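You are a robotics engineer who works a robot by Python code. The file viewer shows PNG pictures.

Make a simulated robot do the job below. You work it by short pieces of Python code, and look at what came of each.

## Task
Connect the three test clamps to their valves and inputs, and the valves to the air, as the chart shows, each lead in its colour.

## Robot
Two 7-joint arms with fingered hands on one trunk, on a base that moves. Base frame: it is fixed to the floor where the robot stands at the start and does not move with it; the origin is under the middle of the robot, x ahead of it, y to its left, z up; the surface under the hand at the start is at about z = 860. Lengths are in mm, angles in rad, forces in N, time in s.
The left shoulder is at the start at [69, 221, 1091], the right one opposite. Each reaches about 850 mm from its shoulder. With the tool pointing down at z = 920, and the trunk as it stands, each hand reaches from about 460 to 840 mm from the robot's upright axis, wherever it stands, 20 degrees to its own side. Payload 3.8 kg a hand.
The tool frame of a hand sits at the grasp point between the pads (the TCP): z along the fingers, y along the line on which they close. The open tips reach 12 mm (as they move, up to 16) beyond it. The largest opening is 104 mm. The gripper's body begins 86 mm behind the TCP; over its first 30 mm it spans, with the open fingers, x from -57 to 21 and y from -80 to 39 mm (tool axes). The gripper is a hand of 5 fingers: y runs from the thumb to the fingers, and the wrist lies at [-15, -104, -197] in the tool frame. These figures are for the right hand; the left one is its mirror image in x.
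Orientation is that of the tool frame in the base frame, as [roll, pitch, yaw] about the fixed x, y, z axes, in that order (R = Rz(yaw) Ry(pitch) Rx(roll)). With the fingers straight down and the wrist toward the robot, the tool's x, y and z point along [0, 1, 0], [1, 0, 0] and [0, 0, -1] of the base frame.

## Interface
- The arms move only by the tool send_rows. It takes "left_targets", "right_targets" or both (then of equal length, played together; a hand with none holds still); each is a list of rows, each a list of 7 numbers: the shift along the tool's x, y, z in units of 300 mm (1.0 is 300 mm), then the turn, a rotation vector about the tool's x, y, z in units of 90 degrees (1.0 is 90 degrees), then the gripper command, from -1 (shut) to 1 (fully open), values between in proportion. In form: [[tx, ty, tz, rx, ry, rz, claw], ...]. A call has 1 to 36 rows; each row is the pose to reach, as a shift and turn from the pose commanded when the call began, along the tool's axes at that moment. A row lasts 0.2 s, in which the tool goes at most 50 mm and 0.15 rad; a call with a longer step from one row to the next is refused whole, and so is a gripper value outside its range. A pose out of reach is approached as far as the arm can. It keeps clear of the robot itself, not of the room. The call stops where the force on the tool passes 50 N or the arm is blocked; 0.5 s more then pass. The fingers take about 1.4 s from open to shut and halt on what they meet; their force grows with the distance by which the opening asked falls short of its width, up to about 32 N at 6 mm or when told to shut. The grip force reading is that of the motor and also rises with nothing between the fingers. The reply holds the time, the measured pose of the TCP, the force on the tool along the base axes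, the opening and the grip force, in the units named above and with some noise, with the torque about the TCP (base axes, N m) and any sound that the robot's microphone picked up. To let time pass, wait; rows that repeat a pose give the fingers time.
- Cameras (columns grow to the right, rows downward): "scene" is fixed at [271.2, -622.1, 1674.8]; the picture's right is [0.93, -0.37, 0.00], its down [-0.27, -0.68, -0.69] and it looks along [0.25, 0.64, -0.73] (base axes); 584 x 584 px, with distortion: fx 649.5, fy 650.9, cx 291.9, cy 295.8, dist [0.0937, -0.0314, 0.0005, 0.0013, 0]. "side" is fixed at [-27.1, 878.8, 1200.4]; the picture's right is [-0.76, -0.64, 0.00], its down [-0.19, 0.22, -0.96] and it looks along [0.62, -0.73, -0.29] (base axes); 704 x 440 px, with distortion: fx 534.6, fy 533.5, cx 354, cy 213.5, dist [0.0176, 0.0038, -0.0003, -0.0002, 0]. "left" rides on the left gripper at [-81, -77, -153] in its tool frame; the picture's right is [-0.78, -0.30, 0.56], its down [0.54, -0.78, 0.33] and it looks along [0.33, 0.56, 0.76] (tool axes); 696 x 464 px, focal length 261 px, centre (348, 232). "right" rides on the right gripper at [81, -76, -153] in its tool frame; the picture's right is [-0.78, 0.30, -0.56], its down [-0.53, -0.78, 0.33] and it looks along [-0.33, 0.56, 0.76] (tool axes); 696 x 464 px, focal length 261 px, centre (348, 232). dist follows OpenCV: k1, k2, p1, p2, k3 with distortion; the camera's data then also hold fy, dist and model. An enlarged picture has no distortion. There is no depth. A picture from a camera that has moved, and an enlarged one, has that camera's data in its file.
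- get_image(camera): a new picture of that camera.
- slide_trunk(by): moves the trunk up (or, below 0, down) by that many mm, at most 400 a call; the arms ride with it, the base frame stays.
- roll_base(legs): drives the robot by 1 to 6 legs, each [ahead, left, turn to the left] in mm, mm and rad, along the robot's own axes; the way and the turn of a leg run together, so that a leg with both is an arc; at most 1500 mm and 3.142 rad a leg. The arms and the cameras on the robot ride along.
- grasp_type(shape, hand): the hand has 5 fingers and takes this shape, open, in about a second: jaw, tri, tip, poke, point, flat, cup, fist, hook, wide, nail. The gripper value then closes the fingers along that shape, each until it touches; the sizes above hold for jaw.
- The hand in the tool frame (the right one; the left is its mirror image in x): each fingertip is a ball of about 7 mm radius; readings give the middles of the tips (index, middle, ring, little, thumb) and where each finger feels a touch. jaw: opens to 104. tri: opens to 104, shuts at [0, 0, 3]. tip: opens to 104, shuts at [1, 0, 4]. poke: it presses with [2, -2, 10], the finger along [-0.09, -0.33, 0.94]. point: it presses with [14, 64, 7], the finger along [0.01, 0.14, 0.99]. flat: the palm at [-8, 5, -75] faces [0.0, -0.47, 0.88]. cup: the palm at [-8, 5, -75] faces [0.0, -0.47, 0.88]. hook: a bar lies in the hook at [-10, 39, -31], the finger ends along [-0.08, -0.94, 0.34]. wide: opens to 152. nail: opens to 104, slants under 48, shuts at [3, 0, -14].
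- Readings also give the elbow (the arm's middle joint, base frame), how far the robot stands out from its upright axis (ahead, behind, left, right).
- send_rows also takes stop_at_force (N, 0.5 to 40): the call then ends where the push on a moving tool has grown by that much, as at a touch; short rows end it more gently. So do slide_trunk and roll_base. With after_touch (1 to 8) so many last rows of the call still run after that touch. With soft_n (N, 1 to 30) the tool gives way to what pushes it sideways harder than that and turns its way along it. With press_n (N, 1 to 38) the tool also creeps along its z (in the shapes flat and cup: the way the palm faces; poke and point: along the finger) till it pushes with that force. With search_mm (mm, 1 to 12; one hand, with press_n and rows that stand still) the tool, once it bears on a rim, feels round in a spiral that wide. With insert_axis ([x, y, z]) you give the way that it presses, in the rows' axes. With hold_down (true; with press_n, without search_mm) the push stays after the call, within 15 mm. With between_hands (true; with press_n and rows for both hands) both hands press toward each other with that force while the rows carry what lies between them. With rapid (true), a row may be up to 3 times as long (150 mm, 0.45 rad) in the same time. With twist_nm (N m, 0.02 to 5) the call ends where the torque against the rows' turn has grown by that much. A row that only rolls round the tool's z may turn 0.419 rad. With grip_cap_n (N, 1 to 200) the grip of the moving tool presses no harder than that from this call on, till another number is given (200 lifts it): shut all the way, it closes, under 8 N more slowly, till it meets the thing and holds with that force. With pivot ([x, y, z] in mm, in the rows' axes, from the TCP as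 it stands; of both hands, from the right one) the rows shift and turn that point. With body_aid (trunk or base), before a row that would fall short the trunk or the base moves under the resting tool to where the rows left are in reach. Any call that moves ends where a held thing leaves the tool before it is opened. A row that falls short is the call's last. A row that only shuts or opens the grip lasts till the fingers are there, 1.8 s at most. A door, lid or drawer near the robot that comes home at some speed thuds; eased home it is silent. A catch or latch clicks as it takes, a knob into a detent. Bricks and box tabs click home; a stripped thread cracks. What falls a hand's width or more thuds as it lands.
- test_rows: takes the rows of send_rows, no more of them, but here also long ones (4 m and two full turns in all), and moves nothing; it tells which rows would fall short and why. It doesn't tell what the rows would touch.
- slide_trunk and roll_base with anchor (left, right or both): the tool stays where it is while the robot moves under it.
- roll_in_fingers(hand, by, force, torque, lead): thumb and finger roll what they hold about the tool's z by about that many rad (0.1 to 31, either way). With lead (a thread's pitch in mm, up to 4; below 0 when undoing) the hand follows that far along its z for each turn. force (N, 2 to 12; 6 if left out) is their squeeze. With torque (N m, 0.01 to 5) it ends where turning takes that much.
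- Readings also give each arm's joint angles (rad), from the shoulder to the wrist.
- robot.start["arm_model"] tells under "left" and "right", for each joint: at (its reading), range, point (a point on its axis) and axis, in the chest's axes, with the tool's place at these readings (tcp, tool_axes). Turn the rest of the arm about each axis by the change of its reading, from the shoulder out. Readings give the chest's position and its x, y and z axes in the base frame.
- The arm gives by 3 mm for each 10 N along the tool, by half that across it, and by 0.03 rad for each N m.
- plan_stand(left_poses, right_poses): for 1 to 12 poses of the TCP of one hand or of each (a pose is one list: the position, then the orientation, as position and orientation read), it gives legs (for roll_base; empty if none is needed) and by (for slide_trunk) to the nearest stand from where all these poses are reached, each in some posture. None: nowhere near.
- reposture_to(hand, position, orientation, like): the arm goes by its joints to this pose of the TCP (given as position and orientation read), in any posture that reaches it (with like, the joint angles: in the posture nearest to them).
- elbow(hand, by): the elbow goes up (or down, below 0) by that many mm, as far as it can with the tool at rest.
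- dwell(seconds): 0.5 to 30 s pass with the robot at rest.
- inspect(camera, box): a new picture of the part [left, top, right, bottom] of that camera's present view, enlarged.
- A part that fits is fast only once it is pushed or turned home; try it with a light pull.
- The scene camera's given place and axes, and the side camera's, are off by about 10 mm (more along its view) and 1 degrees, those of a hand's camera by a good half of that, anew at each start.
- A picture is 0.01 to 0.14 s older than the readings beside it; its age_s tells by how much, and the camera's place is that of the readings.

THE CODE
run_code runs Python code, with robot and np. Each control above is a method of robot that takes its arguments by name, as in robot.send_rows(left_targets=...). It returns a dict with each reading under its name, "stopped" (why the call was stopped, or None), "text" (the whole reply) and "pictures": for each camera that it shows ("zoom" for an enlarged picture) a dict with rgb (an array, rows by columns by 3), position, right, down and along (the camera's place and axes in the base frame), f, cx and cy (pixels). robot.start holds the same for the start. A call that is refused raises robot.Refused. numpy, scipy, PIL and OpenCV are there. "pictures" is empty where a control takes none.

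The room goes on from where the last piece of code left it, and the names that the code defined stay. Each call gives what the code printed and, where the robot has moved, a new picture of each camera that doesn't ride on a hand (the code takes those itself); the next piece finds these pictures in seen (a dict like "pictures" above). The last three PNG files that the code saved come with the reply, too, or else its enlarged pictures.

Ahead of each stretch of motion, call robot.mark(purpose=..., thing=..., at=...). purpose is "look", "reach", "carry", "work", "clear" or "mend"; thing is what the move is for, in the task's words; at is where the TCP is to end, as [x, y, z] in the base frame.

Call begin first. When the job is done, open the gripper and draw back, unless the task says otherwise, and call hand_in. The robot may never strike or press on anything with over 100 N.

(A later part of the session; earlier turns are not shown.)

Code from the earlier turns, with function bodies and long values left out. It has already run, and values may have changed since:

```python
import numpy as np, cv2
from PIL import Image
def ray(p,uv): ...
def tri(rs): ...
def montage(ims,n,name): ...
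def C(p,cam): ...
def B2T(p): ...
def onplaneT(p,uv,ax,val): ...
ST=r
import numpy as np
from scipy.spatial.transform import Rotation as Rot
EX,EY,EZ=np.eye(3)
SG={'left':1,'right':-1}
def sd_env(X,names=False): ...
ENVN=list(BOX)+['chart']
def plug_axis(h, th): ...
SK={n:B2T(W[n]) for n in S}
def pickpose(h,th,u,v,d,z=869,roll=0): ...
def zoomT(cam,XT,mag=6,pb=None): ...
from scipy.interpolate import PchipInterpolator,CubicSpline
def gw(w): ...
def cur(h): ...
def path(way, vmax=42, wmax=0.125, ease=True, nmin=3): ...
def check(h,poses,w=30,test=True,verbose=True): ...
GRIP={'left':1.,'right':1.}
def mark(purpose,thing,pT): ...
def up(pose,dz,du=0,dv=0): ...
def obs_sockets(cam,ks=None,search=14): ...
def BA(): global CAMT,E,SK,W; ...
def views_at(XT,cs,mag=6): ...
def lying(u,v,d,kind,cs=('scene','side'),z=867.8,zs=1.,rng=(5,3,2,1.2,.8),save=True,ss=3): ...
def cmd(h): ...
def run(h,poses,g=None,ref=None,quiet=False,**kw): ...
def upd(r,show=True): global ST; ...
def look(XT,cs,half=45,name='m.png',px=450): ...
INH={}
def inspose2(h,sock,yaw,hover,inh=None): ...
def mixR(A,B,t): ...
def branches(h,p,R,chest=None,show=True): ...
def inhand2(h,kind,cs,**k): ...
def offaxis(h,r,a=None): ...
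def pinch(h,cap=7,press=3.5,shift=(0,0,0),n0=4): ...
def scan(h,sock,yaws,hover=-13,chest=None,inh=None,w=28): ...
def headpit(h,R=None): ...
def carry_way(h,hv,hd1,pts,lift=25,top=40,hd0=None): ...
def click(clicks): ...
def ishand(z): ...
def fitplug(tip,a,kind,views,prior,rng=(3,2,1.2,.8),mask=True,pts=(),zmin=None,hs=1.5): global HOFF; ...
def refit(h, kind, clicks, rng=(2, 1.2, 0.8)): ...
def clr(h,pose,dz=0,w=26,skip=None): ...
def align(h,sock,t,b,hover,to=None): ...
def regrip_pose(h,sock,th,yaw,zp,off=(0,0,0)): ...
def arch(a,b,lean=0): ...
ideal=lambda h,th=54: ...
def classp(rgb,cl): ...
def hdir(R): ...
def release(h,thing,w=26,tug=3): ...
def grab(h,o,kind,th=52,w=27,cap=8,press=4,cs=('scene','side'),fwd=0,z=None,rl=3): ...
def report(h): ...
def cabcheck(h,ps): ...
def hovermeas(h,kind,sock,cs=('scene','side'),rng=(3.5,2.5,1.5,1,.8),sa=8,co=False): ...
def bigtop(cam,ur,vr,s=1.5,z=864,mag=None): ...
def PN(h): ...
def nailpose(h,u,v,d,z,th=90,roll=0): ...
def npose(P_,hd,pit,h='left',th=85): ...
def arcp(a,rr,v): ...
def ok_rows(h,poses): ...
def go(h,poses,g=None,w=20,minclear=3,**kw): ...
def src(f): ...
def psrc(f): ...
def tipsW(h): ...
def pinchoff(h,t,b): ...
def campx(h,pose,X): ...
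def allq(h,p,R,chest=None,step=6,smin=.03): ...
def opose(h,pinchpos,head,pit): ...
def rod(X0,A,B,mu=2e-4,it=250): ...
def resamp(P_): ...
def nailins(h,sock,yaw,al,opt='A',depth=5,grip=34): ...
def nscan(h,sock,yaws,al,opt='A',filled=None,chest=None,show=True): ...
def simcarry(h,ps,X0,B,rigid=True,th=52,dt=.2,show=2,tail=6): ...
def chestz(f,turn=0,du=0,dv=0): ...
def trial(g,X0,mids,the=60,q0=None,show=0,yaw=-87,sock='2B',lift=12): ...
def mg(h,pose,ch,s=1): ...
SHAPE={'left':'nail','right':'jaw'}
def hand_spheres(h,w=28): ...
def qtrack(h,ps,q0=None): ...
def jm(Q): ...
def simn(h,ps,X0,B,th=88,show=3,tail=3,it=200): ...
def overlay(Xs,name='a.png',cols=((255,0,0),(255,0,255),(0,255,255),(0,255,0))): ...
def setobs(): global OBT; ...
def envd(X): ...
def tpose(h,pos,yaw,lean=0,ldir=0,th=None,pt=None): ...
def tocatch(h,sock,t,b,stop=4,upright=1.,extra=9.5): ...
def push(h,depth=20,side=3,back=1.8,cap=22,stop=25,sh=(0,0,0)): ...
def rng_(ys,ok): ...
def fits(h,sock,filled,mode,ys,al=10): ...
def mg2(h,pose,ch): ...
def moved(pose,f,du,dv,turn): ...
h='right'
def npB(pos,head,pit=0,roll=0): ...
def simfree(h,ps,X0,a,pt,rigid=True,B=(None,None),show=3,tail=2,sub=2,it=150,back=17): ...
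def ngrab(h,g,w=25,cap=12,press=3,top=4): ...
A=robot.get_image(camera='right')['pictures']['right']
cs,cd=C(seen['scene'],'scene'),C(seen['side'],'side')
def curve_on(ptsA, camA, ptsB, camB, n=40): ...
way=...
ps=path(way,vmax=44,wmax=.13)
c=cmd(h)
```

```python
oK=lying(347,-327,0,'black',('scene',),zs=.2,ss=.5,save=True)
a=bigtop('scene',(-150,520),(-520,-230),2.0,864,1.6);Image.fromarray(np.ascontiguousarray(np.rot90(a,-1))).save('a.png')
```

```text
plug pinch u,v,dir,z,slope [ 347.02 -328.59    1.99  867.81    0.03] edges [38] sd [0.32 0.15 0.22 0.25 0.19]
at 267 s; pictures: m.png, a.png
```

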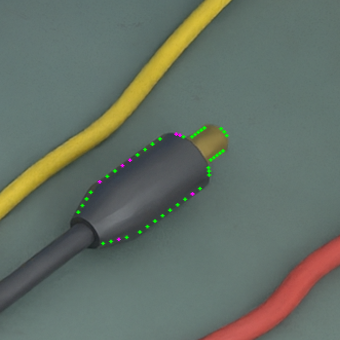

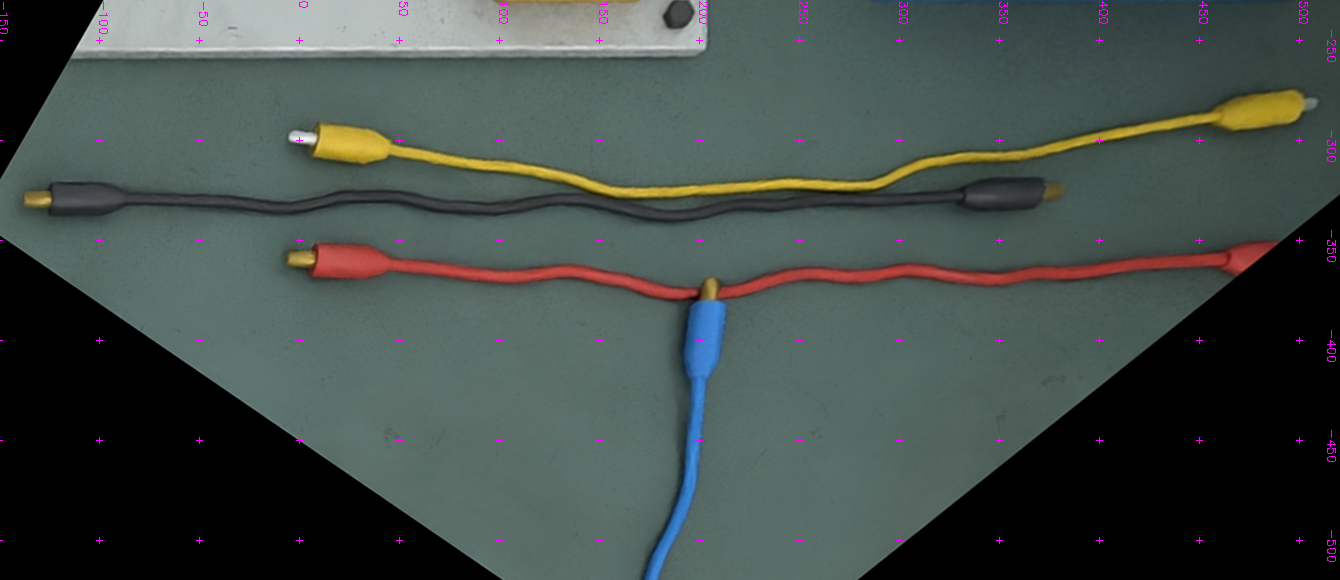

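```python
c=cur(h);g=pickpose(h,52,oK[0],oK[1]-1,oK[2],868,1.5);hv=up(g,32);print(g[1][:,1])
m1=(np.array([30,-520,960.]),mixR(c[1],g[1],.35))
psA=[c]+path([c,up(c,35,3,3),m1],vmax=42,wmax=.13);psB=path([m1,(np.array([230,-390,950.]),mixR(c[1],g[1],.85)),hv],vmax=45,wmax=.13)
SHAPE[h]='tip';INH[h]=ideal(h,52);hv2=inspose2(h,'3B',85,11)
def cw(g,mids,hv,lift=18,top=28):return [g,up(g,lift)]+[opose(h,*m) for m in mids]+[up(hv,top),hv]
p2=path(cw(g,[((300,-305,945),-25,18),((215,-200,1005),-70,55),((170,-100,1008),-93,82)],hv2),vmax=47,wmax=.146);print(len(p2))
allp=psA+psB+[up(g,16),g]+p2;check(h,allp,22,test=False);print(ok_rows(h,allp));Q=qtrack(h,allp);print(Q[::4]);cabcheck(h,p2)
Xk=resamp([(328,-329,867),(200,-334,863),(50,-329,863),(-85,-329,867)]);out=simfree(h,[g]+p2,Xk,INH[h][1],np.array([0,-1.5,3.8]),False,show=4);SHAPE[h]='nail'
```

```text
[ 0.03 -1.   -0.03]
20
42 rows; min: hand -2@0, plugs 38@41, arm 51@21, other 425@30, body 167@30, joint% 0@35 table NaN jump 0.24 qend [1.53, 0.56, -1.92, 0.95, -0.33, 1.45, 0.09]
(False, 'right hand would fall short: row 28, 29, 30, 31 (row 28: joint 6 at its end (1 is at the shoulder); short by 31.0 mm and 0.209 rad; another posture of the arm reaches the last pose; with body_aid the robot looks for a place from which the rows are in reach)')
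[[ 1.48  2.46 -2.24  2.21 -2.86  0.75 -1.4 ]
 [ 1.33  2.44 -1.9   2.41 -2.63  0.91 -1.27]
 [ 1.43  2.07 -1.81  2.34 -2.57  1.19 -1.03]
 [ 1.53  1.61 -1.86  2.14 -2.58  1.39 -0.65]
 [ 1.4   1.04 -1.73  1.6  -2.56  1.41 -0.38]
 [ 1.32  0.72 -1.74  1.14 -2.56  1.26 -0.33]
 [ 1.41  0.64 -1.72  1.04 -2.34  1.49 -0.4 ]
 [ 1.52  0.4  -1.68  0.65 -1.94  1.87 -0.43]
 [  nan   nan   nan   nan   nan   nan   nan]
 [ 1.68  0.48 -2.03  0.69 -0.56  1.86  0.09]
 [ 1.56  0.57 -1.93  0.97 -0.32  1.45  0.1 ]]
   cable clear min 42@18
0 [ 347. -328.  868.] piv 0 skew 0 q1 [ 227. -332.  863.] mid [ 124. -332.  863.] q3 [  21. -329.  863.] end [ -82. -328.  862.] dir 179/2
4 [ 319. -315.  931.] piv 0 skew 0 q1 [ 216. -324.  881.] mid [ 116. -332.  863.] q3 [  13. -332.  863.] end [ -90. -328.  862.] dir 178/2
8 [ 268. -275.  975.] piv 0 skew 0 q1 [ 190. -297.  912.] mid [ 101. -324.  870.] q3 [  -1. -334.  863.] end [-104. -329.  862.] dir 176/2
12 [ 220. -209. 1004.] piv 0 skew 0 q1 [ 163. -236.  938.] mid [  87. -276.  881.] q3 [  -7. -310.  863.] end [-108. -334.  862.] dir -168/2
16 [ 177. -126. 1008.] piv 0 skew 0 q1 [ 125. -170.  950.] mid [  59. -225.  893.] q3 [ -22. -283.  867.] end [-109. -338.  862.] dir -149/2
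20 [163. -43. 967.] piv 0 skew 0 q1 [ 106. -102.  921.] mid [  41. -172.  883.] q3 [ -27. -249.  872.] end [ -94. -326.  861.] dir -131/6
21 [163. -43. 967.] piv 0 skew 0 q1 [ 106. -103.  922.] mid [  41. -173.  884.] q3 [ -27. -249.  872.] end [ -95. -326.  861.] dir -131/6
at 267 s; pictures: scene, side
```

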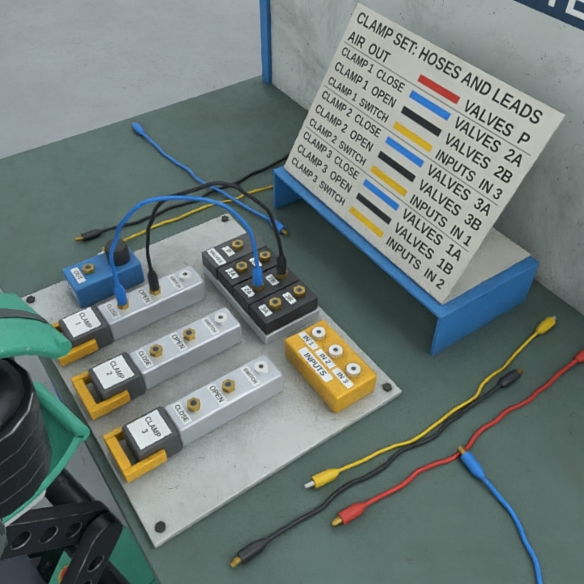

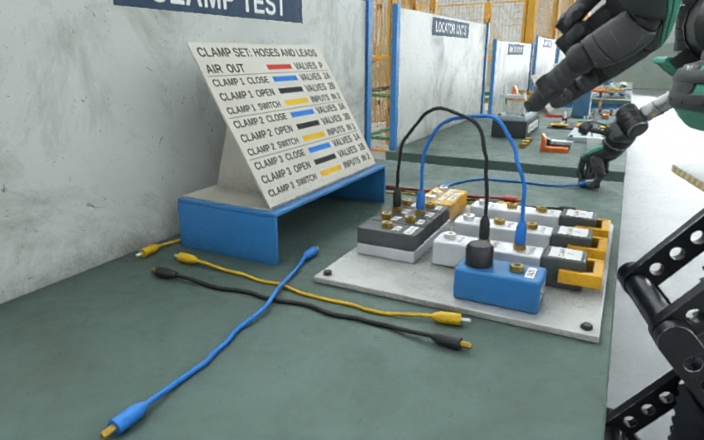

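```python
SHAPE[h]='tip';qg=Q[len(psA)+len(psB)+1];hv2=inspose2(h,'3B',82,11)
for mids in([((265,-305,935),-18,10),((160,-225,985),-62,45),((145,-110,1003),-98,80)],[((265,-305,935),-25,6),((165,-225,985),-75,38),((150,-110,1003),-102,76)]):
    p2=path(cw(g,mids,hv2),vmax=47,wmax=.146);Q2=qtrack(h,p2,qg);print(len(p2),jm(Q2),Q2[:,3].min(),Q2[:,5].max());check(h,psA+psB+[up(g,16),g]+p2,22,test=False);print(ok_rows(h,psA+psB+[up(g,16),g]+p2)[0])
SHAPE[h]='nail'
```

```text
20 0.05697074634665311 1.0218466023908035 1.950159253653347
42 rows; min: hand -2@0, plugs 37@41, arm 51@21, other 454@32, body 221@32, joint% 0@0 table  jump 0.21 qend [1.44, 0.63, -1.72, 1.02, -0.49, 1.41, 0.19]
True
21 0.05221254702147515 0.991754539966058 1.954917452978525
43 rows; min: hand -2@0, plugs 37@42, arm 51@21, other 452@33, body 218@33, joint% 0@0 table  jump 0.20 qend [1.42, 0.63, -1.68, 1.02, -0.52, 1.42, 0.2]
True
at 267 s; pictures: scene, side
```

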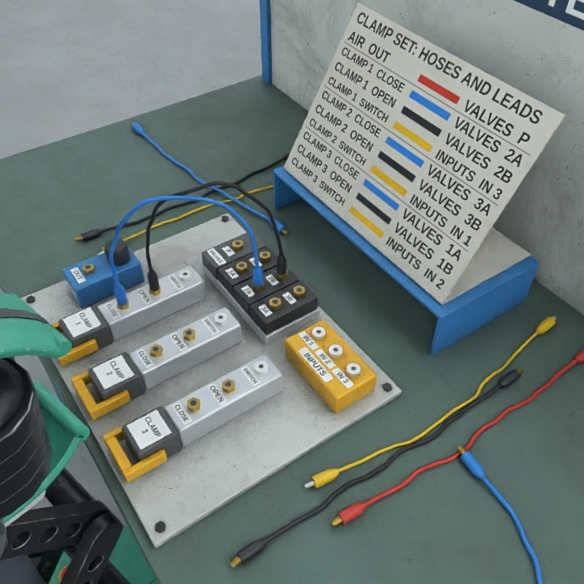

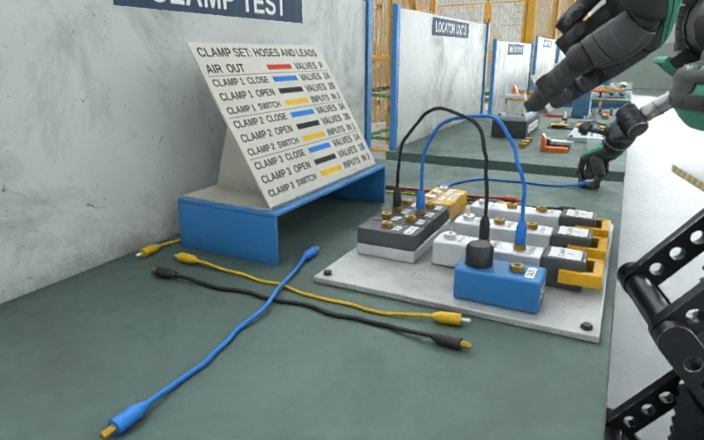

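```python
MID3B=[((265,-305,935),-18,10),((160,-225,985),-62,45),((145,-110,1003),-98,80)]
c=cur(h);m1=(c[0]+[25,18,62],mixR(c[1],g[1],.08))
r=run(h,[c,up(c,12),up(c,36,5,4),m1],g=gw(32),ref=c)
mark('reach','black lead on the right, far plug',g[0]);r=upd(robot.grasp_type(shape='tip',hand=h));GRIP[h]=1.;SHAPE[h]='tip'
c=cmd(h);ps=path([c,(np.array([60,-500,965.]),mixR(c[1],g[1],.42)),(np.array([240,-385,945.]),mixR(c[1],g[1],.87)),hv],vmax=46,wmax=.13)
r=go(h,ps,g=gw(23));o2=lying(oK[0],oK[1],oK[2],'black',('right',),zs=.2,ss=.5);print(tipsW(h));obs_sockets('right')
```

```text
t 269.8 stopped: None
right pinch [-103.93 -588.52  910.82] w 33.3 gf 0.0 F [ 0.19  0.78 -0.4 ] q [1.3, 2.48, -1.99, 2.37, -2.71, 0.8, -1.33] m 0.09 elbow [-456.24 -527.04 1303.6 ] armclear 188
   err [-0.09  0.52 -0.8 ] [ 0.19 -0.04  0.37]
t 270.7 stopped: None
14 rows; min: hand 38@13, plugs 208@13, arm 76@13, other 464@13, body 243@13, joint% 11@0 stand  jump 0.21 qend [1.33, 0.75, -1.7, 1.18, -2.56, 1.3, -0.36]
t 274.5 stopped: None
right pinch [ 344.99 -329.39  901.62] w 23.8 gf 0.2 F [0.22 0.05 0.2 ] q [1.44, 0.74, -1.87, 1.2, -2.48, 1.27, -0.3] m 0.38 elbow [ -38.38 -403.87 1196.5 ] armclear 79
   err [-2.05  0.2   1.61] [-0.11 -0.35  0.09]
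plug pinch u,v,dir,z,slope [ 342.22 -326.68    4.37  867.81    0.03] edges [17] sd [0.21 0.42 0.22 0.69 0.49]
(array([ 345.26, -346.79,  901.17]), array([ 344.26, -310.32,  902.44]))
right []
at 275 s; pictures: scene, side, m.png, nil.png
```

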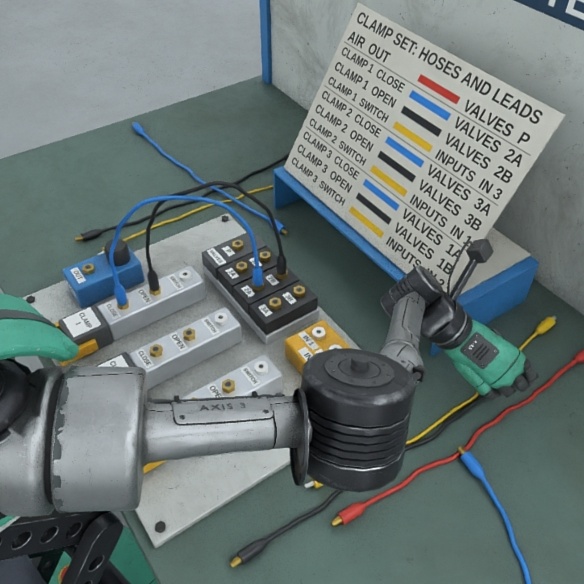

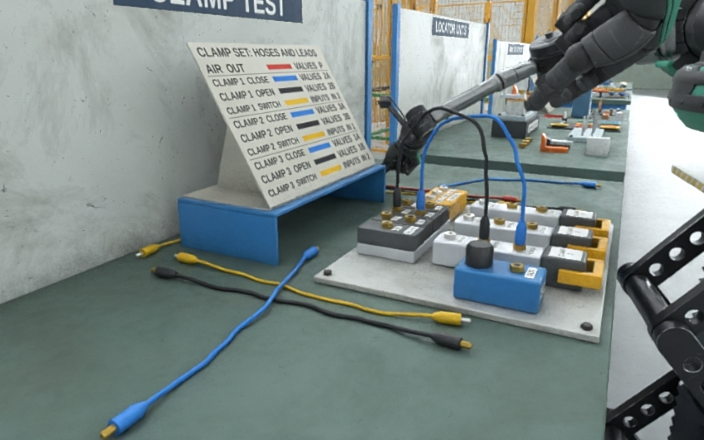

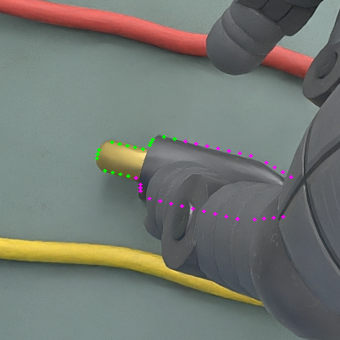

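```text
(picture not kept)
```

```python
def tgrab(h,o,th=52,w=25,cap=15,press=6,side=0,z=866.5):
    g=pickpose(h,th,o[0],o[1],o[2],z,-1.5*SG[h]);g=(g[0]+g[1]@[0,.3+side,0],g[1]);c=cur(h)
    r=run(h,path([c,up(g,4)],vmax=14,nmin=3),g=gw(w),ref=c)
    e=g[0]-cur(h)[0];r=pinch(h,cap=cap,press=press,shift=np.r_[e[:2]*.8,0],n0=3)
    f=np.array(ST[h+'_fingertips']);a0=plug_axis(h,np.radians(th));n_=np.array([-a0[2]*np.sign(a0[0]),0,abs(a0[0])]);INH[h]=((f[0]+f[4])/2+a0*30+n_*2,a0);offaxis(h,r);print('   tips z',[round(float(x[2]),1) for x in tipsW(h)]);return r
print(SG);r=tgrab(h,(345,-327.8,2.8),w=23,side=.8)
t,b,tl=inhand2(h,'black',('right',));report(h);montage(tl,1,'m.png')
```

```text
{'left': 1, 'right': -1}
t 276.0 stopped: None
right pinch [ 345.53 -326.19  871.21] w 24.1 gf 0.1 F [-0.46 -0.2   2.1 ] q [1.38, 0.7, -1.88, 1.13, -2.5, 1.21, -0.27] m 0.36 elbow [ -34.69 -391.7  1181.1 ] armclear 52
   err [0.48 2.7  0.74] [-0.03 -0.06  0.27]
t 279.0 stopped: None
  > left_mean force: [-0.14, 0.05, 0.41]
  > right_mean force: [-0.38, 1.43, 5.5]
  > right_touch: [[6.6, 4.6, 5.1], -, -, -, [1.7, -8.1, 5.3]]
right pinch [ 344.7  -327.52  869.02] w 10.5 gf 15.1 F [1.15 1.78 6.5 ] q [1.38, 0.71, -1.88, 1.13, -2.5, 1.2, -0.27] m 0.36 elbow [ -37.85 -393.7  1175.4 ] armclear 52
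   err [ 0.02  3.52 -1.46] [ 0.11 -0.23  0.31]
   contact angles (+ outward) [13. 32.] tips [8.7 9.7 4.3] [  2.5 -12.9   3.1] gap 23.5
   tips z [873.7, 871.5]
tip [ 378.57 -324.46  870.9 ] moved in hand [-0.34 -0.36  0.17] lean [57.    5.71] edges [3] sd [2.72 1.41 3.4  1.23 2.6 ]
in hand: theta 50.8 skew -2.6 pinch from tip 29.6 lateral 1.5 outward 1.4
at 279 s; pictures: scene, side, m.png
```

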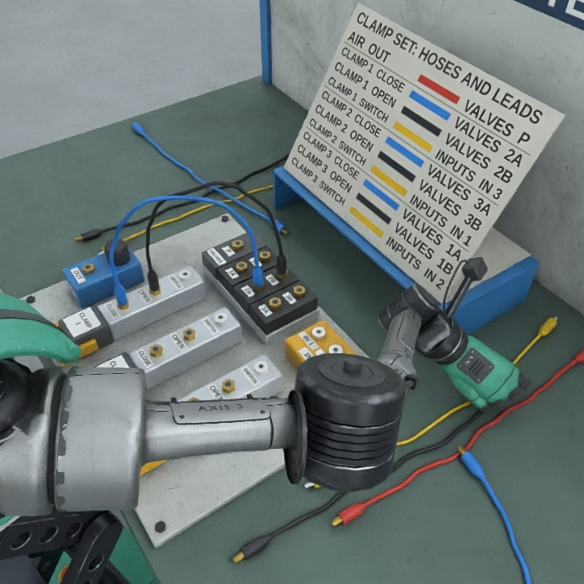

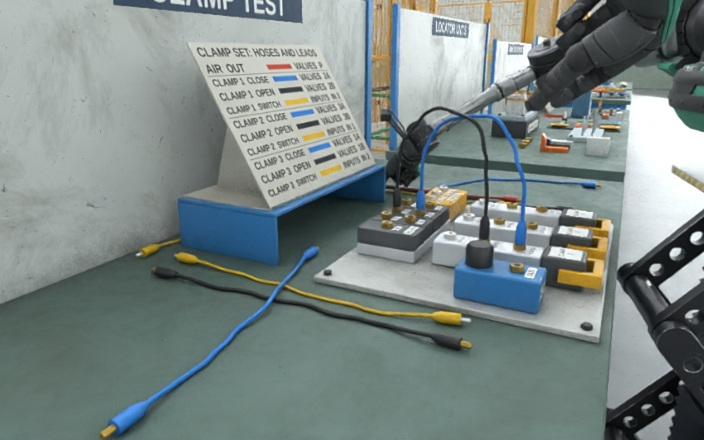

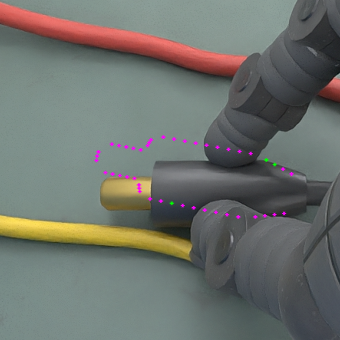

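```python
c=cur(h);mark('mend','black lead on the right, far plug',c[0]);r=run(h,[up(c,1.5),up(c,1.5),up(c,10),up(c,17)],g=[-1,gw(44),gw(44),gw(40)],ref=c)
print(tipsW(h));o2=lying(344,-325,8,'black',('right',),zs=.2,ss=.5);look(np.array([340,-325,866]),('right',),50,'a.png',600);
```

```text
t 281.2 stopped: None
right pinch [ 344.61 -329.99  884.01] w 38.0 gf 0.0 F [-0.58 -0.27  0.6 ] q [1.4, 0.73, -1.87, 1.17, -2.49, 1.23, -0.29] m 0.37 elbow [ -38.28 -399.67 1186.7 ] armclear 66
   err [-0.08 -2.45 -2.  ] [-0.23  0.22 -0.06]
(array([ 346.41, -354.02,  883.58]), array([ 342.85, -303.27,  885.41]))
plug pinch u,v,dir,z,slope [ 344.62 -331.61    9.63  867.82   -0.01] edges [29] sd [0.2  0.15 0.22 0.24 0.27]
at 281 s; pictures: scene, side, m.png, a.png
```

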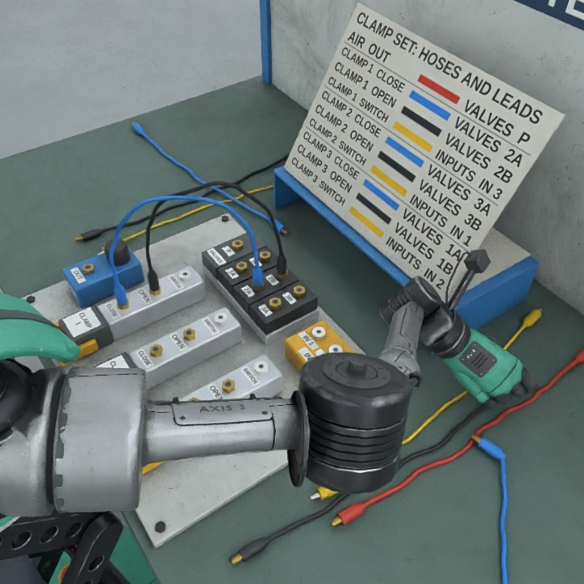

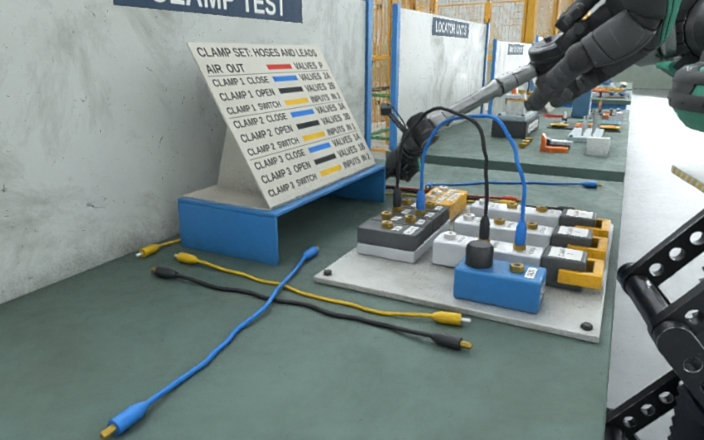

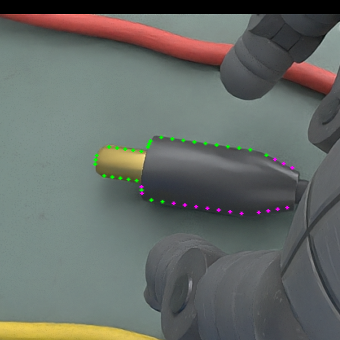

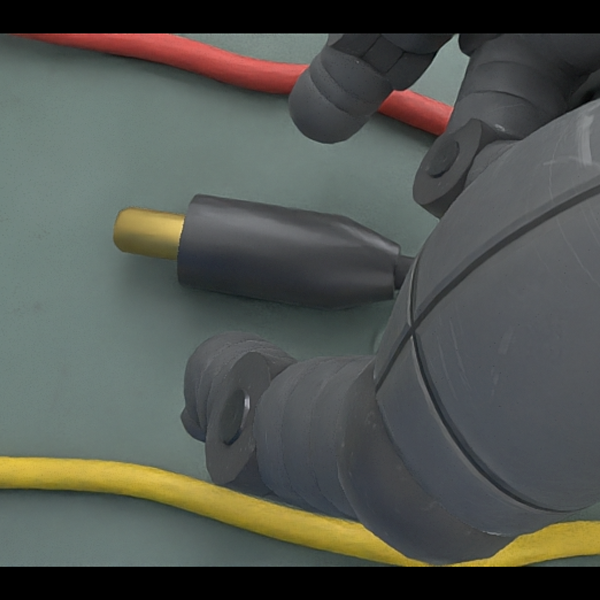

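```python
r=tgrab(h,(o2[0],o2[1],8.5),w=26,press=5)
t,b,tl=inhand2(h,'black',('right',));report(h);montage(tl,1,'m.png')
```

```text
t 282.4 stopped: None
right pinch [ 345.01 -330.07  869.9 ] w 24.5 gf 0.1 F [-0.05 -0.19  0.3 ] q [1.39, 0.76, -1.89, 1.19, -2.53, 1.14, -0.31] m 0.33 elbow [ -43.48 -410.86 1180.7 ] armclear 53
   err [ 0.35  1.84 -0.59] [ 0.18  0.14 -0.27]
t 284.3 stopped: None
  > left_mean force: [0.09, -0.04, 0.32]
  > right_mean force: [-0.14, -0.97, 4.66]
  > right_touch: [[0.0, 8.9, 5.2], -, -, -, [-0.8, -8.5, 4.5]]
right pinch [ 344.59 -332.66  868.4 ] w 15.4 gf 15.1 F [-0.14 -0.17  3.8 ] q [1.38, 0.76, -1.89, 1.18, -2.54, 1.13, -0.31] m 0.32 elbow [ -45.84 -409.56 1183.1 ] armclear 51
   err [ 0.21  0.73 -2.09] [ 0.05  0.06 -0.38]
   contact angles (+ outward) [45. 38.] tips [ 1.1 11.8  2.6] [  0.8 -12.7   1.1] gap 24.5
   tips z [869.7, 871.4]
tip [ 373.09 -326.98  870.24] moved in hand [-0.69  1.06  1.73] lean [56.68  8.11] edges [23] sd [1.16 1.09 2.65 0.41 1.13]
in hand: theta 49.9 skew 0.0 pinch from tip 29.5 lateral -1.2 outward -0.7
at 284 s; pictures: scene, side, m.png
```

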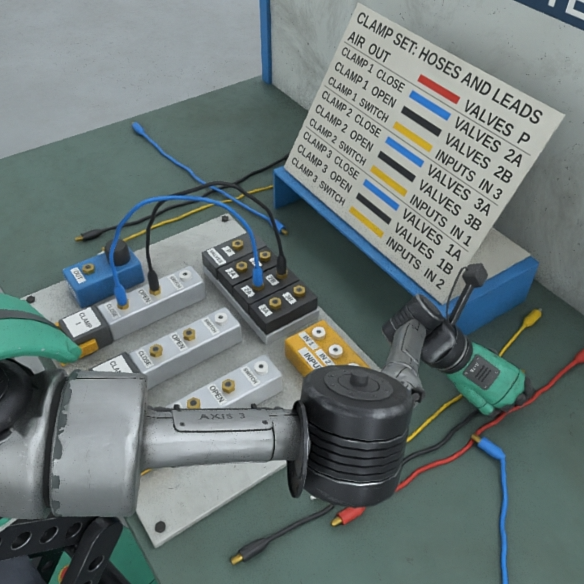

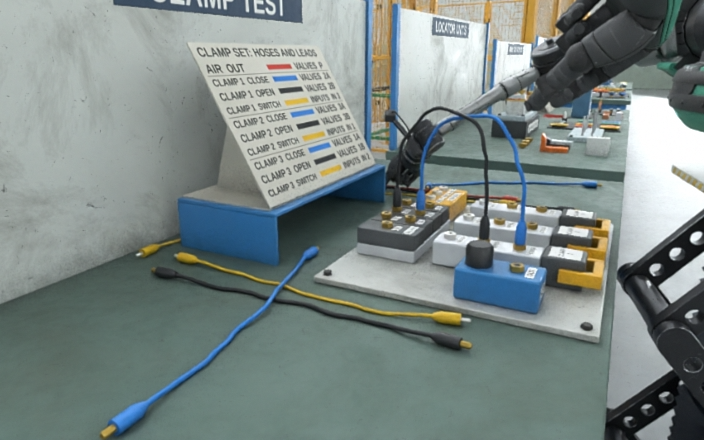

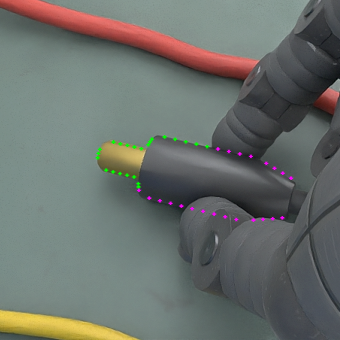

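```python
f=np.array(ST[h+'_fingertips']);a0=plug_axis(h,np.radians(51.5));INH[h]=(np.array([.6,-.5,3.3])+a0*30+np.array([-.62,0,.79])*2.5,a0)
c=cur(h);hv2=inspose2(h,'3B',82,10);p2=path(cw(c,MID3B,hv2,lift=20),vmax=47,wmax=.146);print(len(p2))
mark('carry','black lead to VALVES 3B',hv2[0]);r=go(h,p2,g=-1,ref=c);offaxis(h,r)
if not r['stopped']:
    obs_sockets('right',['3B','3A','IN1','IN2','1B','C2S'],search=30);t,b=hovermeas(h,'black','3B',co=True)
```

```text
21
21 rows; min: hand 22@0, plugs 38@20, arm 63@20, other 453@11, body 219@11, joint% 7@10 table  jump 0.18 qend [1.46, 0.62, -1.76, 1.01, -0.46, 1.41, 0.18]
t 288.0 stopped: stopped in row 17 (right hand): the held thing left the tool; the commanded pose is now the measured one
right pinch [ 146.24 -177.41  996.74] w 0.1 gf 8.1 F [-0.3  0.9 -0.3] q [1.64, 0.71, -1.79, 1.1, -0.87, 1.81, 0.31] m 0.20 elbow [ -28.18 -393.7  1245.3 ] armclear 101
   err [ -15.08 -130.88   31.96] [-27.28  -3.13  17.25]
   no touch
at 288 s; pictures: scene, side
```

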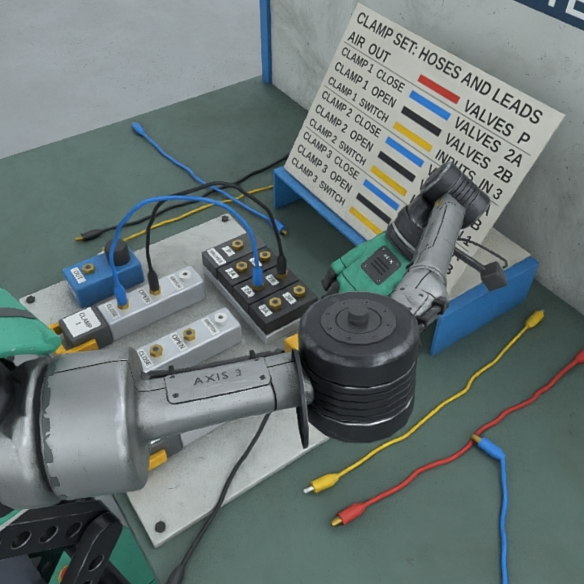

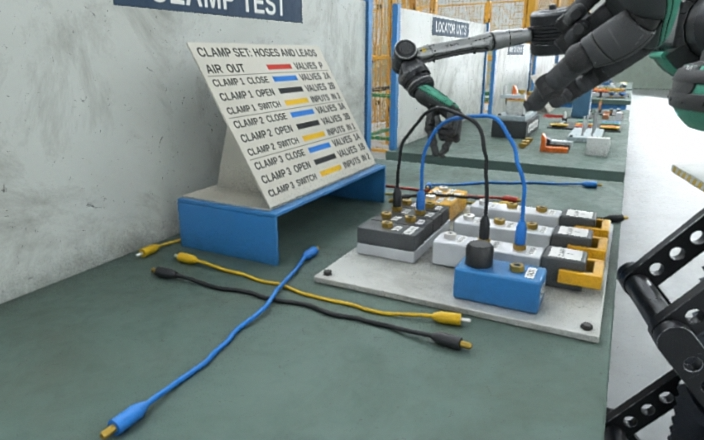

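```python
import inspect as _ins
p=robot.get_image(camera='right')['pictures']['right'];Image.fromarray(cv2.resize(p['rgb'],None,fx=2,fy=2,interpolation=cv2.INTER_CUBIC)).save('a.png')
z=zoomT('side',[20,-230,880],3);Image.fromarray(z['rgb']).save('b.png')
z=zoomT('scene',[-20,-260,880],2);Image.fromarray(z['rgb']).save('c.png')
```

```text
at 288 s; pictures: a.png, b.png, c.png
```

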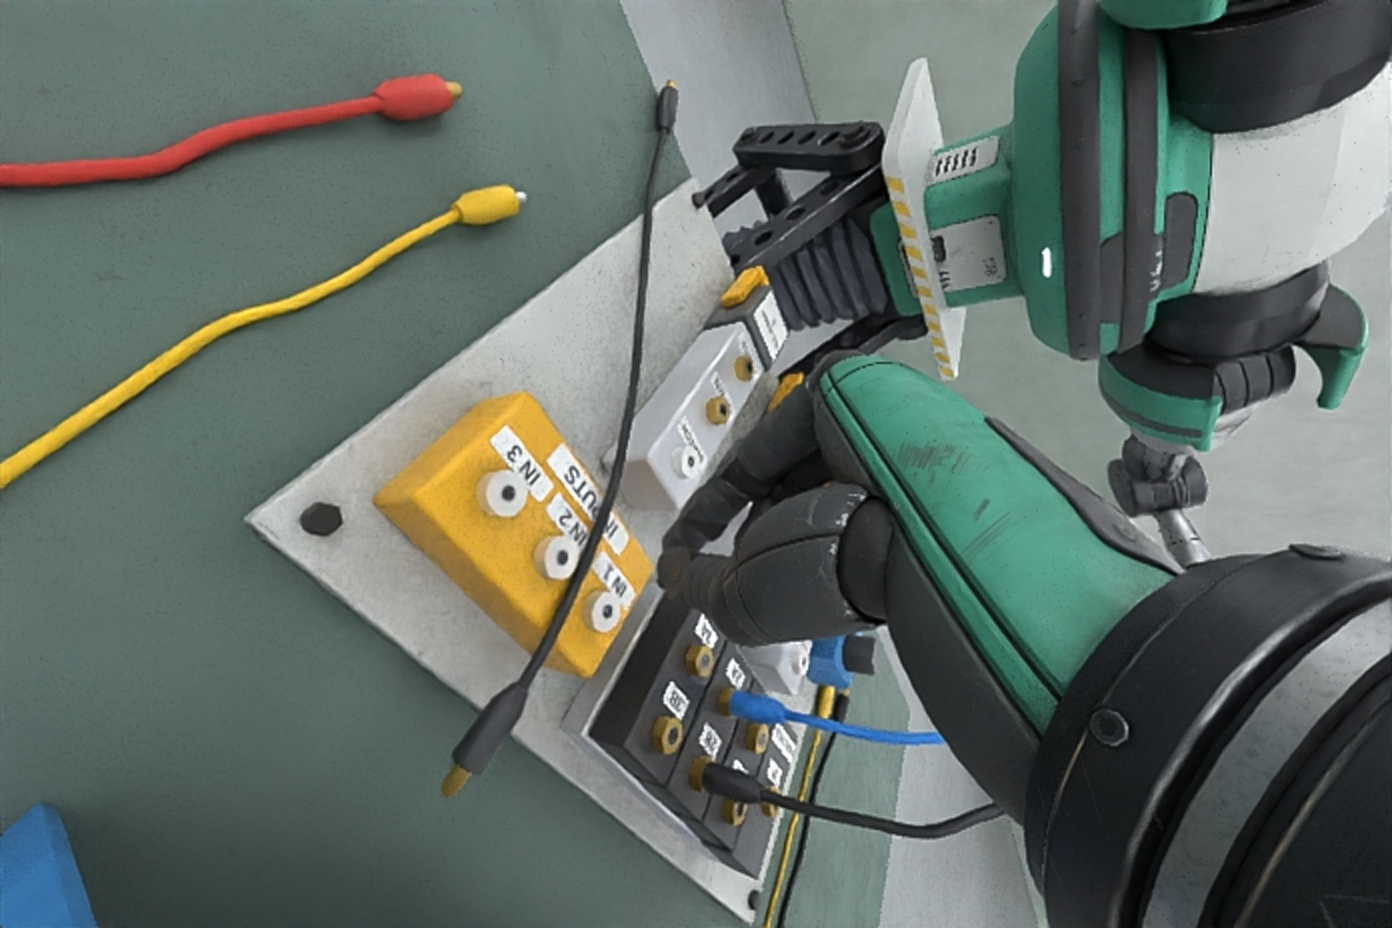

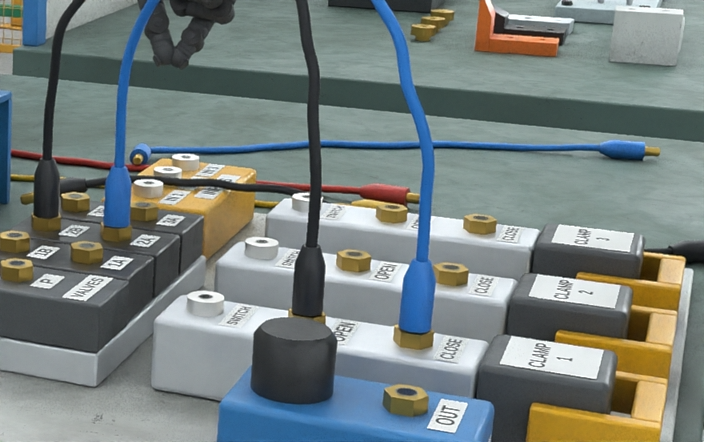

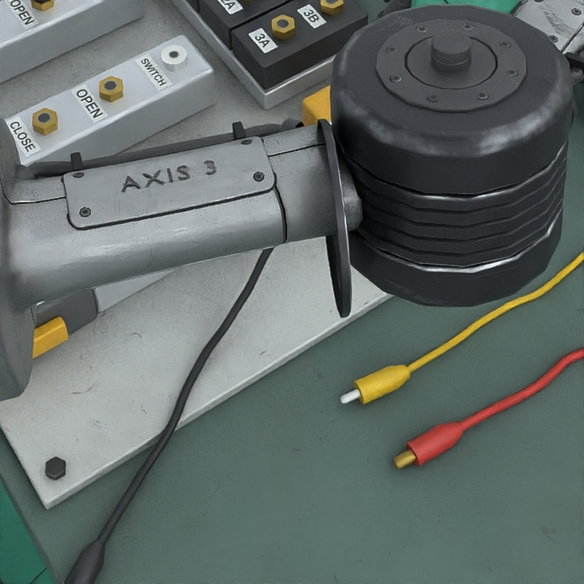

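```python
import time
obs_sockets('right',ks=['IN1','IN2','IN3','3A','3B','C3S','C3O','C3C'],search=30)
t0=time.time();BA();print(time.time()-t0)
pr=C(robot.get_image(camera='right')['pictures']['right'],'right');zs=zoomT('side',[20,-230,880],3)
for nm,a,b in(('tip',(449,792),(21,200)),('taper',(521,686),(86,184))):
    X,e=tri([ray(pr,np.array(a)/2),ray(zs,np.array(b,float))]);print(nm,B2T(X),e)
print({k:SK[k] for k in('3A','3B','IN1','IN2','IN3','C2O','C2C')})
```

```text
right [('IN1', [23.0, 15.0]), ('IN2', [27.0, 16.8]), ('IN3', [31.5, 19.8]), ('3B', [19.0, 13.0]), ('C3S', [17.5, 15.5]), ('C3O', [13.5, 11.8]), ('C3C', [13.2, 14.8])]
rms 0.52 {'cl': 920.5, 'in': 918.6, 'v': 926.5, 'bolt': 875.9, 'out': 924.6, 'pl': 868.5}
scene [7.72 6.36 6.84] [0.46, -0.67, -0.77]
side [ 2.87 -0.1  -2.29] [0.03, -0.3, -0.4]
left [-0.27 -3.53 -1.2 ] [-0.64, 0.26, 0.21]
right [ 4.69  2.94 -2.22] [0.27, 0.26, 0.6]
shift {'C1C': [1.2, 0.5, 0.8], 'C3C': [1.3, 1.5, 0.8], '2A': [0.5, 1.0, 0.8], 'IN3': [0.5, 1.9, 0.9], 'bA_f': [-0.6, 0.0, 0.8]}
sd [0.34 0.33 0.48]
1.6646275520324707
tip [ 235.4  -125.85  892.99] [0.36800089155588706, 0.3680008915558046]
taper [ 190.38 -136.8   907.86] [0.3868077099401908, 0.3868077099400895]
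{'3A': array([116.85, -42.48, 926.45]), '3B': array([162.99, -42.31, 926.48]), 'IN1': array([ 141.18, -125.36,  918.58]), 'IN2': array([ 141.31, -167.3 ,  918.58]), 'IN3': array([ 141.43, -209.26,  918.57]), 'C2O': array([-22.12, -17.93, 920.54]), 'C2C': array([-76.97, -18.22, 920.53])}
at 288 s; pictures: nil.png
```

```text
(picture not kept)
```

```python
h='right'
tp=np.array([235.4,-125.85,893.]);b0=tp-np.array([190.4,-136.8,907.9]);b0/=np.linalg.norm(b0)
V=views_at(tp-b0*25,('side','right'))
t,b,tl,n,sd=fitplug(tp,b0,'black' if 'black' in str(globals().get('KINDS','black')) else 'k',V,lambda t,b:np.r_[(t-tp)/2,np.cross(b,b0)/np.radians(4)],(2,1.2,.8))
print(t,b,n,sd);montage(tl,len(tl),'m.png')
SHAPE[h]='nail';print(hand_spheres(h,25).round());SHAPE[h]='tip'
print(ENVN);print(ST['right_fingertips'])
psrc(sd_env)
```

```text
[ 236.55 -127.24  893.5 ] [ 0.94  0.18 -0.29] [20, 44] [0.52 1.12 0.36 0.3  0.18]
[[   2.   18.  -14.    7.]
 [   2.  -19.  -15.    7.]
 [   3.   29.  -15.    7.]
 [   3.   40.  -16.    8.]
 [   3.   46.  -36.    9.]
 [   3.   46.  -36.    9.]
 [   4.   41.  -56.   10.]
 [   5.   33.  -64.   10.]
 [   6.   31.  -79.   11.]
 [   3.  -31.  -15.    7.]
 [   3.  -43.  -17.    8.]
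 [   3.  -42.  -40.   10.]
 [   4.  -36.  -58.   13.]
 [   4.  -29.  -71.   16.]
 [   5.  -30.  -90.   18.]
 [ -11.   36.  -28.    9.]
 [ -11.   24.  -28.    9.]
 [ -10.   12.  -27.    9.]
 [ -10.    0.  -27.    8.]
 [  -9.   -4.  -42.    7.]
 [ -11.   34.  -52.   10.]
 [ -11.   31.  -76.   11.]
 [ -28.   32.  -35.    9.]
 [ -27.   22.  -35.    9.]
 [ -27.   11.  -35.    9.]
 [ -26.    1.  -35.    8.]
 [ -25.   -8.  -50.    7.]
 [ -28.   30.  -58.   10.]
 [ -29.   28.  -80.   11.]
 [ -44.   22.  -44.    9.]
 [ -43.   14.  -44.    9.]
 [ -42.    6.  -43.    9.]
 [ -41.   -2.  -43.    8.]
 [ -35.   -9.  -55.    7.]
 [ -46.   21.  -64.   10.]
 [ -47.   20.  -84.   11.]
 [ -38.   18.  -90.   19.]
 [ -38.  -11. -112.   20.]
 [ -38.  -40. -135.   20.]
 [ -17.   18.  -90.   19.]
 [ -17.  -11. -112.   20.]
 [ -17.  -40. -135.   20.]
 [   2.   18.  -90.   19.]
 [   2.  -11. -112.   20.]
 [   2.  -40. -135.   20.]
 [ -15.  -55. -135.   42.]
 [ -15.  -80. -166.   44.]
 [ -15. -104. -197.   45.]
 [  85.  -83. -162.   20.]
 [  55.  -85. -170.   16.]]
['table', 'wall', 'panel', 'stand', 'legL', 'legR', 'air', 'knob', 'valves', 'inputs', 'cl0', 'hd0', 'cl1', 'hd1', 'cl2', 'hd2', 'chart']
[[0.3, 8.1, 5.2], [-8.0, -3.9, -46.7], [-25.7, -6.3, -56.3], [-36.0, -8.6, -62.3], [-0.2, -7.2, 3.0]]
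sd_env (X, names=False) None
at 288 s; pictures: m.png
```

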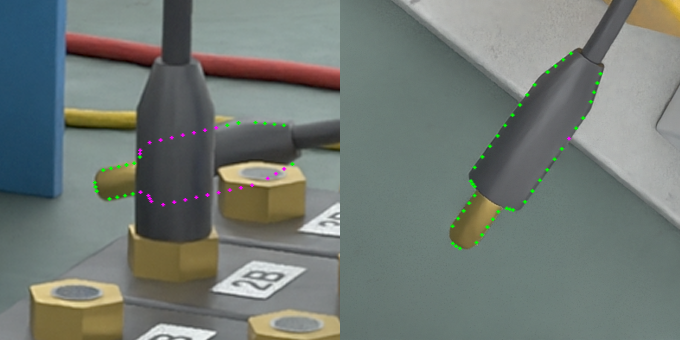

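```python
PT,PB_=t.copy(),b.copy()
def airnail(h,t,b,th,roll,grip=34):
    a=plug_axis(h,np.radians(th));z0=-EZ-b*(-EZ@b);z0/=np.linalg.norm(z0);z0=Rot.from_rotvec(b*np.radians(roll)).apply(z0)
    n=np.array([0,0,1.])-a*a[2];n/=np.linalg.norm(n)
    R=np.stack([b,z0,np.cross(b,z0)],1)@np.stack([a,n,np.cross(a,n)],1).T
    return t-b*grip-R@PN(h),R
SHAPE[h]='nail'
for ro in(0,15,25,35,45):
    g=airnail(h,PT,PB_,86,ro);print(ro,'z',g[1][:,2].round(2));clr(h,g,w=28);cabcheck(h,[g]);branches(h,*g)
print('ins');o=nscan(h,'3B',range(60,115,10),12)
SHAPE[h]='tip'
print(cur(h)[0],cur(h)[1].round(2))
```

```text
0 z [-0.22 -0.04 -0.97]
clear env 13 valves [  3. -44. -17.] | nuts 20 [-44.  22. -44.] | plugs 67 [ -15.  -55. -135.]
   cable clear min 32@0
   q6+1 0.34 [1.59, 0.12, -2.2, 0.82, -1.51, 1.67, -0.94] elbow [ -13.97 -228.03 1221.91]
   q6-1 0.34 [1.59, 0.12, -2.2, 0.82, 1.63, -1.67, 2.2] elbow [ -13.97 -228.03 1221.91]
15 z [-0.26  0.21 -0.94]
clear env 10 chart [  85.  -83. -162.] | nuts 16 [-44.  22. -44.] | plugs 91 [  3. -44. -17.]
   cable clear min 81@0
   q6+1 0.44 [1.6, 0.29, -2.07, 0.92, -1.45, 1.57, -0.95] elbow [  -8.4  -274.35 1227.17]
   q6-1 0.44 [1.6, 0.29, -2.07, 0.92, 1.69, -1.57, 2.19] elbow [  -8.4  -274.35 1227.17]
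25 z [-0.27  0.38 -0.89]
clear env 6 chart [  85.  -83. -162.] | nuts 13 [-44.  22. -44.] | plugs 94 [  3. -44. -17.]
   cable clear min 109@0
   q6+1 0.50 [1.59, 0.39, -2.0, 0.96, -1.38, 1.5, -0.98] elbow [  -8.95 -302.4  1225.88]
   q6-1 0.50 [1.59, 0.39, -2.0, 0.96, 1.76, -1.5, 2.16] elbow [  -8.95 -302.4  1225.88]
35 z [-0.28  0.53 -0.8 ]
clear env 1 chart [  85.  -83. -162.] | nuts 10 [-44.  22. -44.] | plugs 98 [  3. -44. -17.]
   cable clear min 115@0
   q6+1 0.56 [1.56, 0.48, -1.93, 0.99, -1.31, 1.44, -1.03] elbow [ -12.26 -328.08 1219.93]
   q6-1 0.56 [1.56, 0.48, -1.93, 0.99, 1.83, -1.44, 2.11] elbow [ -12.26 -328.08 1219.93]
45 z [-0.27  0.67 -0.7 ]
clear env -6 chart [  85.  -83. -162.] | nuts 9 [-44.  22. -44.] | plugs 104 [  3. -44. -17.]
   cable clear min 118@0
   q6+1 0.52 [1.59, 0.54, -2.01, 1.0, -1.1, 1.33, -1.12] elbow [ -14.81 -344.57 1225.48]
   q6-1 0.52 [1.59, 0.54, -2.01, 1.0, 2.04, -1.33, 2.02] elbow [ -14.81 -344.57 1225.48]
ins
60 env -25 inputs #48 | nuts -10 | plugs 19 #3 | cam [ 154. -223.  905.] [+1 0.30 [1.6, 0.7, -2.2, 1.3, 0.4, 1.0, -0.6]] [-1 0.24 [1.6, 0.7, -2.3, 1.3, -2.6, -1.0, 2.5]]
70 env -1 inputs #48 | nuts 17 | plugs 24 #3 | cam [ 185. -222.  905.] [+1 0.31 [0.6, 0.2, -0.1, 1.1, -1.5, 1.7, 0.2]] [-1 0.17 [1.6, 0.6, -2.3, 1.1, -2.7, -1.2, 2.6]]
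80 env 18 panel #48 | nuts 19 | plugs 30 #3 | cam [ 216. -216.  905.] [+1 0.19 [1.5, 0.5, -2.4, 0.9, 0.4, 1.5, -0.5]] [-1 0.14 [1.5, 0.4, -2.4, 0.9, -2.7, -1.5, 2.6]]
90 env 8 chart #47 | nuts 19 | plugs 37 #3 | cam [ 245. -204.  905.] [+1 -0.08 [1.4, -0.0, 2.6, 0.4, 1.7, 2.0, -0.6]] [-1 -0.08 [1.4, -0.0, 2.6, 0.4, -1.5, -2.0, 2.5]]
100 env -17 chart #47 | nuts 20 | plugs 36 #1 | cam [ 272. -187.  905.] 
110 env -38 chart #47 | nuts 22 | plugs 33 #1 | cam [ 296. -166.  905.] 
[ 146.35 -178.98 1000.2 ] [[ 0.18 -0.98 -0.03]
 [-0.89 -0.18  0.41]
 [-0.41 -0.05 -0.91]]
at 288 s; pictures: none, as the robot has not moved
```

```python
zc=zoomT('scene',[-20,-260,880],2)
for px,z_ in(((268,250),885),((240,305),878),((200,365),875),((170,430),874),((135,490),871),((100,545),868)):print(onplaneT(zc,np.array(px,float),2,z_))
SHAPE[h]='nail'
g=airnail(h,PT,PB_,83,15);pre=(g[0]-g[1][:,2]*26,g[1]);c=cur(h)
ps=path([c,(pre[0]-g[1][:,2]*18,pre[1]),pre],vmax=32)
check(h,ps,32);cabcheck(h,ps);Q=qtrack(h,ps);print(len(ps),Q[-1].round(2),jm(Q))
hv=nailins(h,'3B',78,10,'A',-9,34)
m1=(g[0]+[-4,0,30],g[1]);R2=mixR(g[1],hv[1],.55);m2=(np.array([178,-88,968.])-R2@PN(h),R2)
ps2=path([g,m1,m2,up(hv,8),hv],vmax=24,wmax=.11);check(h,ps2,14);cabcheck(h,ps2);Q2=qtrack(h,ps+[g]+ps2);print(len(ps2),Q2[-1].round(2),jm(Q2))
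SHAPE[h]='tip'
```

```text
[   8.55 -186.96  885.  ]
[ -29.21 -209.54  878.  ]
[ -74.54 -231.51  875.  ]
[-113.81 -259.62  874.  ]
[-151.16 -280.35  871.  ]
[-184.98 -297.16  868.  ]
15 rows; min: hand 19@8, plugs 96@14, arm 74@4, other 433@8, body 168@9, joint% 11@3 chart  jump 0.15 qend [1.75, 0.3, -2.25, 1.02, -1.3, 1.49, -0.91]
   test: every row is in reach
   cable clear min 93@14
15 [ 1.75  0.3  -2.25  1.02 -1.3   1.49 -0.91] 0.10895879140506759
22 rows; min: hand -14@11, plugs 30@21, arm 26@14, other 431@10, body 180@9, joint% 17@11 chart  jump 1.18 qend [1.24, 0.64, -1.64, 0.95, -0.16, 1.39, -0.29]
   test: every row is in reach
   cable clear min 33@20
22 [ 1.28  0.64 -1.72  0.95 -0.09  1.39 -0.32] 0.10895879140506759
at 288 s; pictures: scene, side, 1028_zoom.png
```

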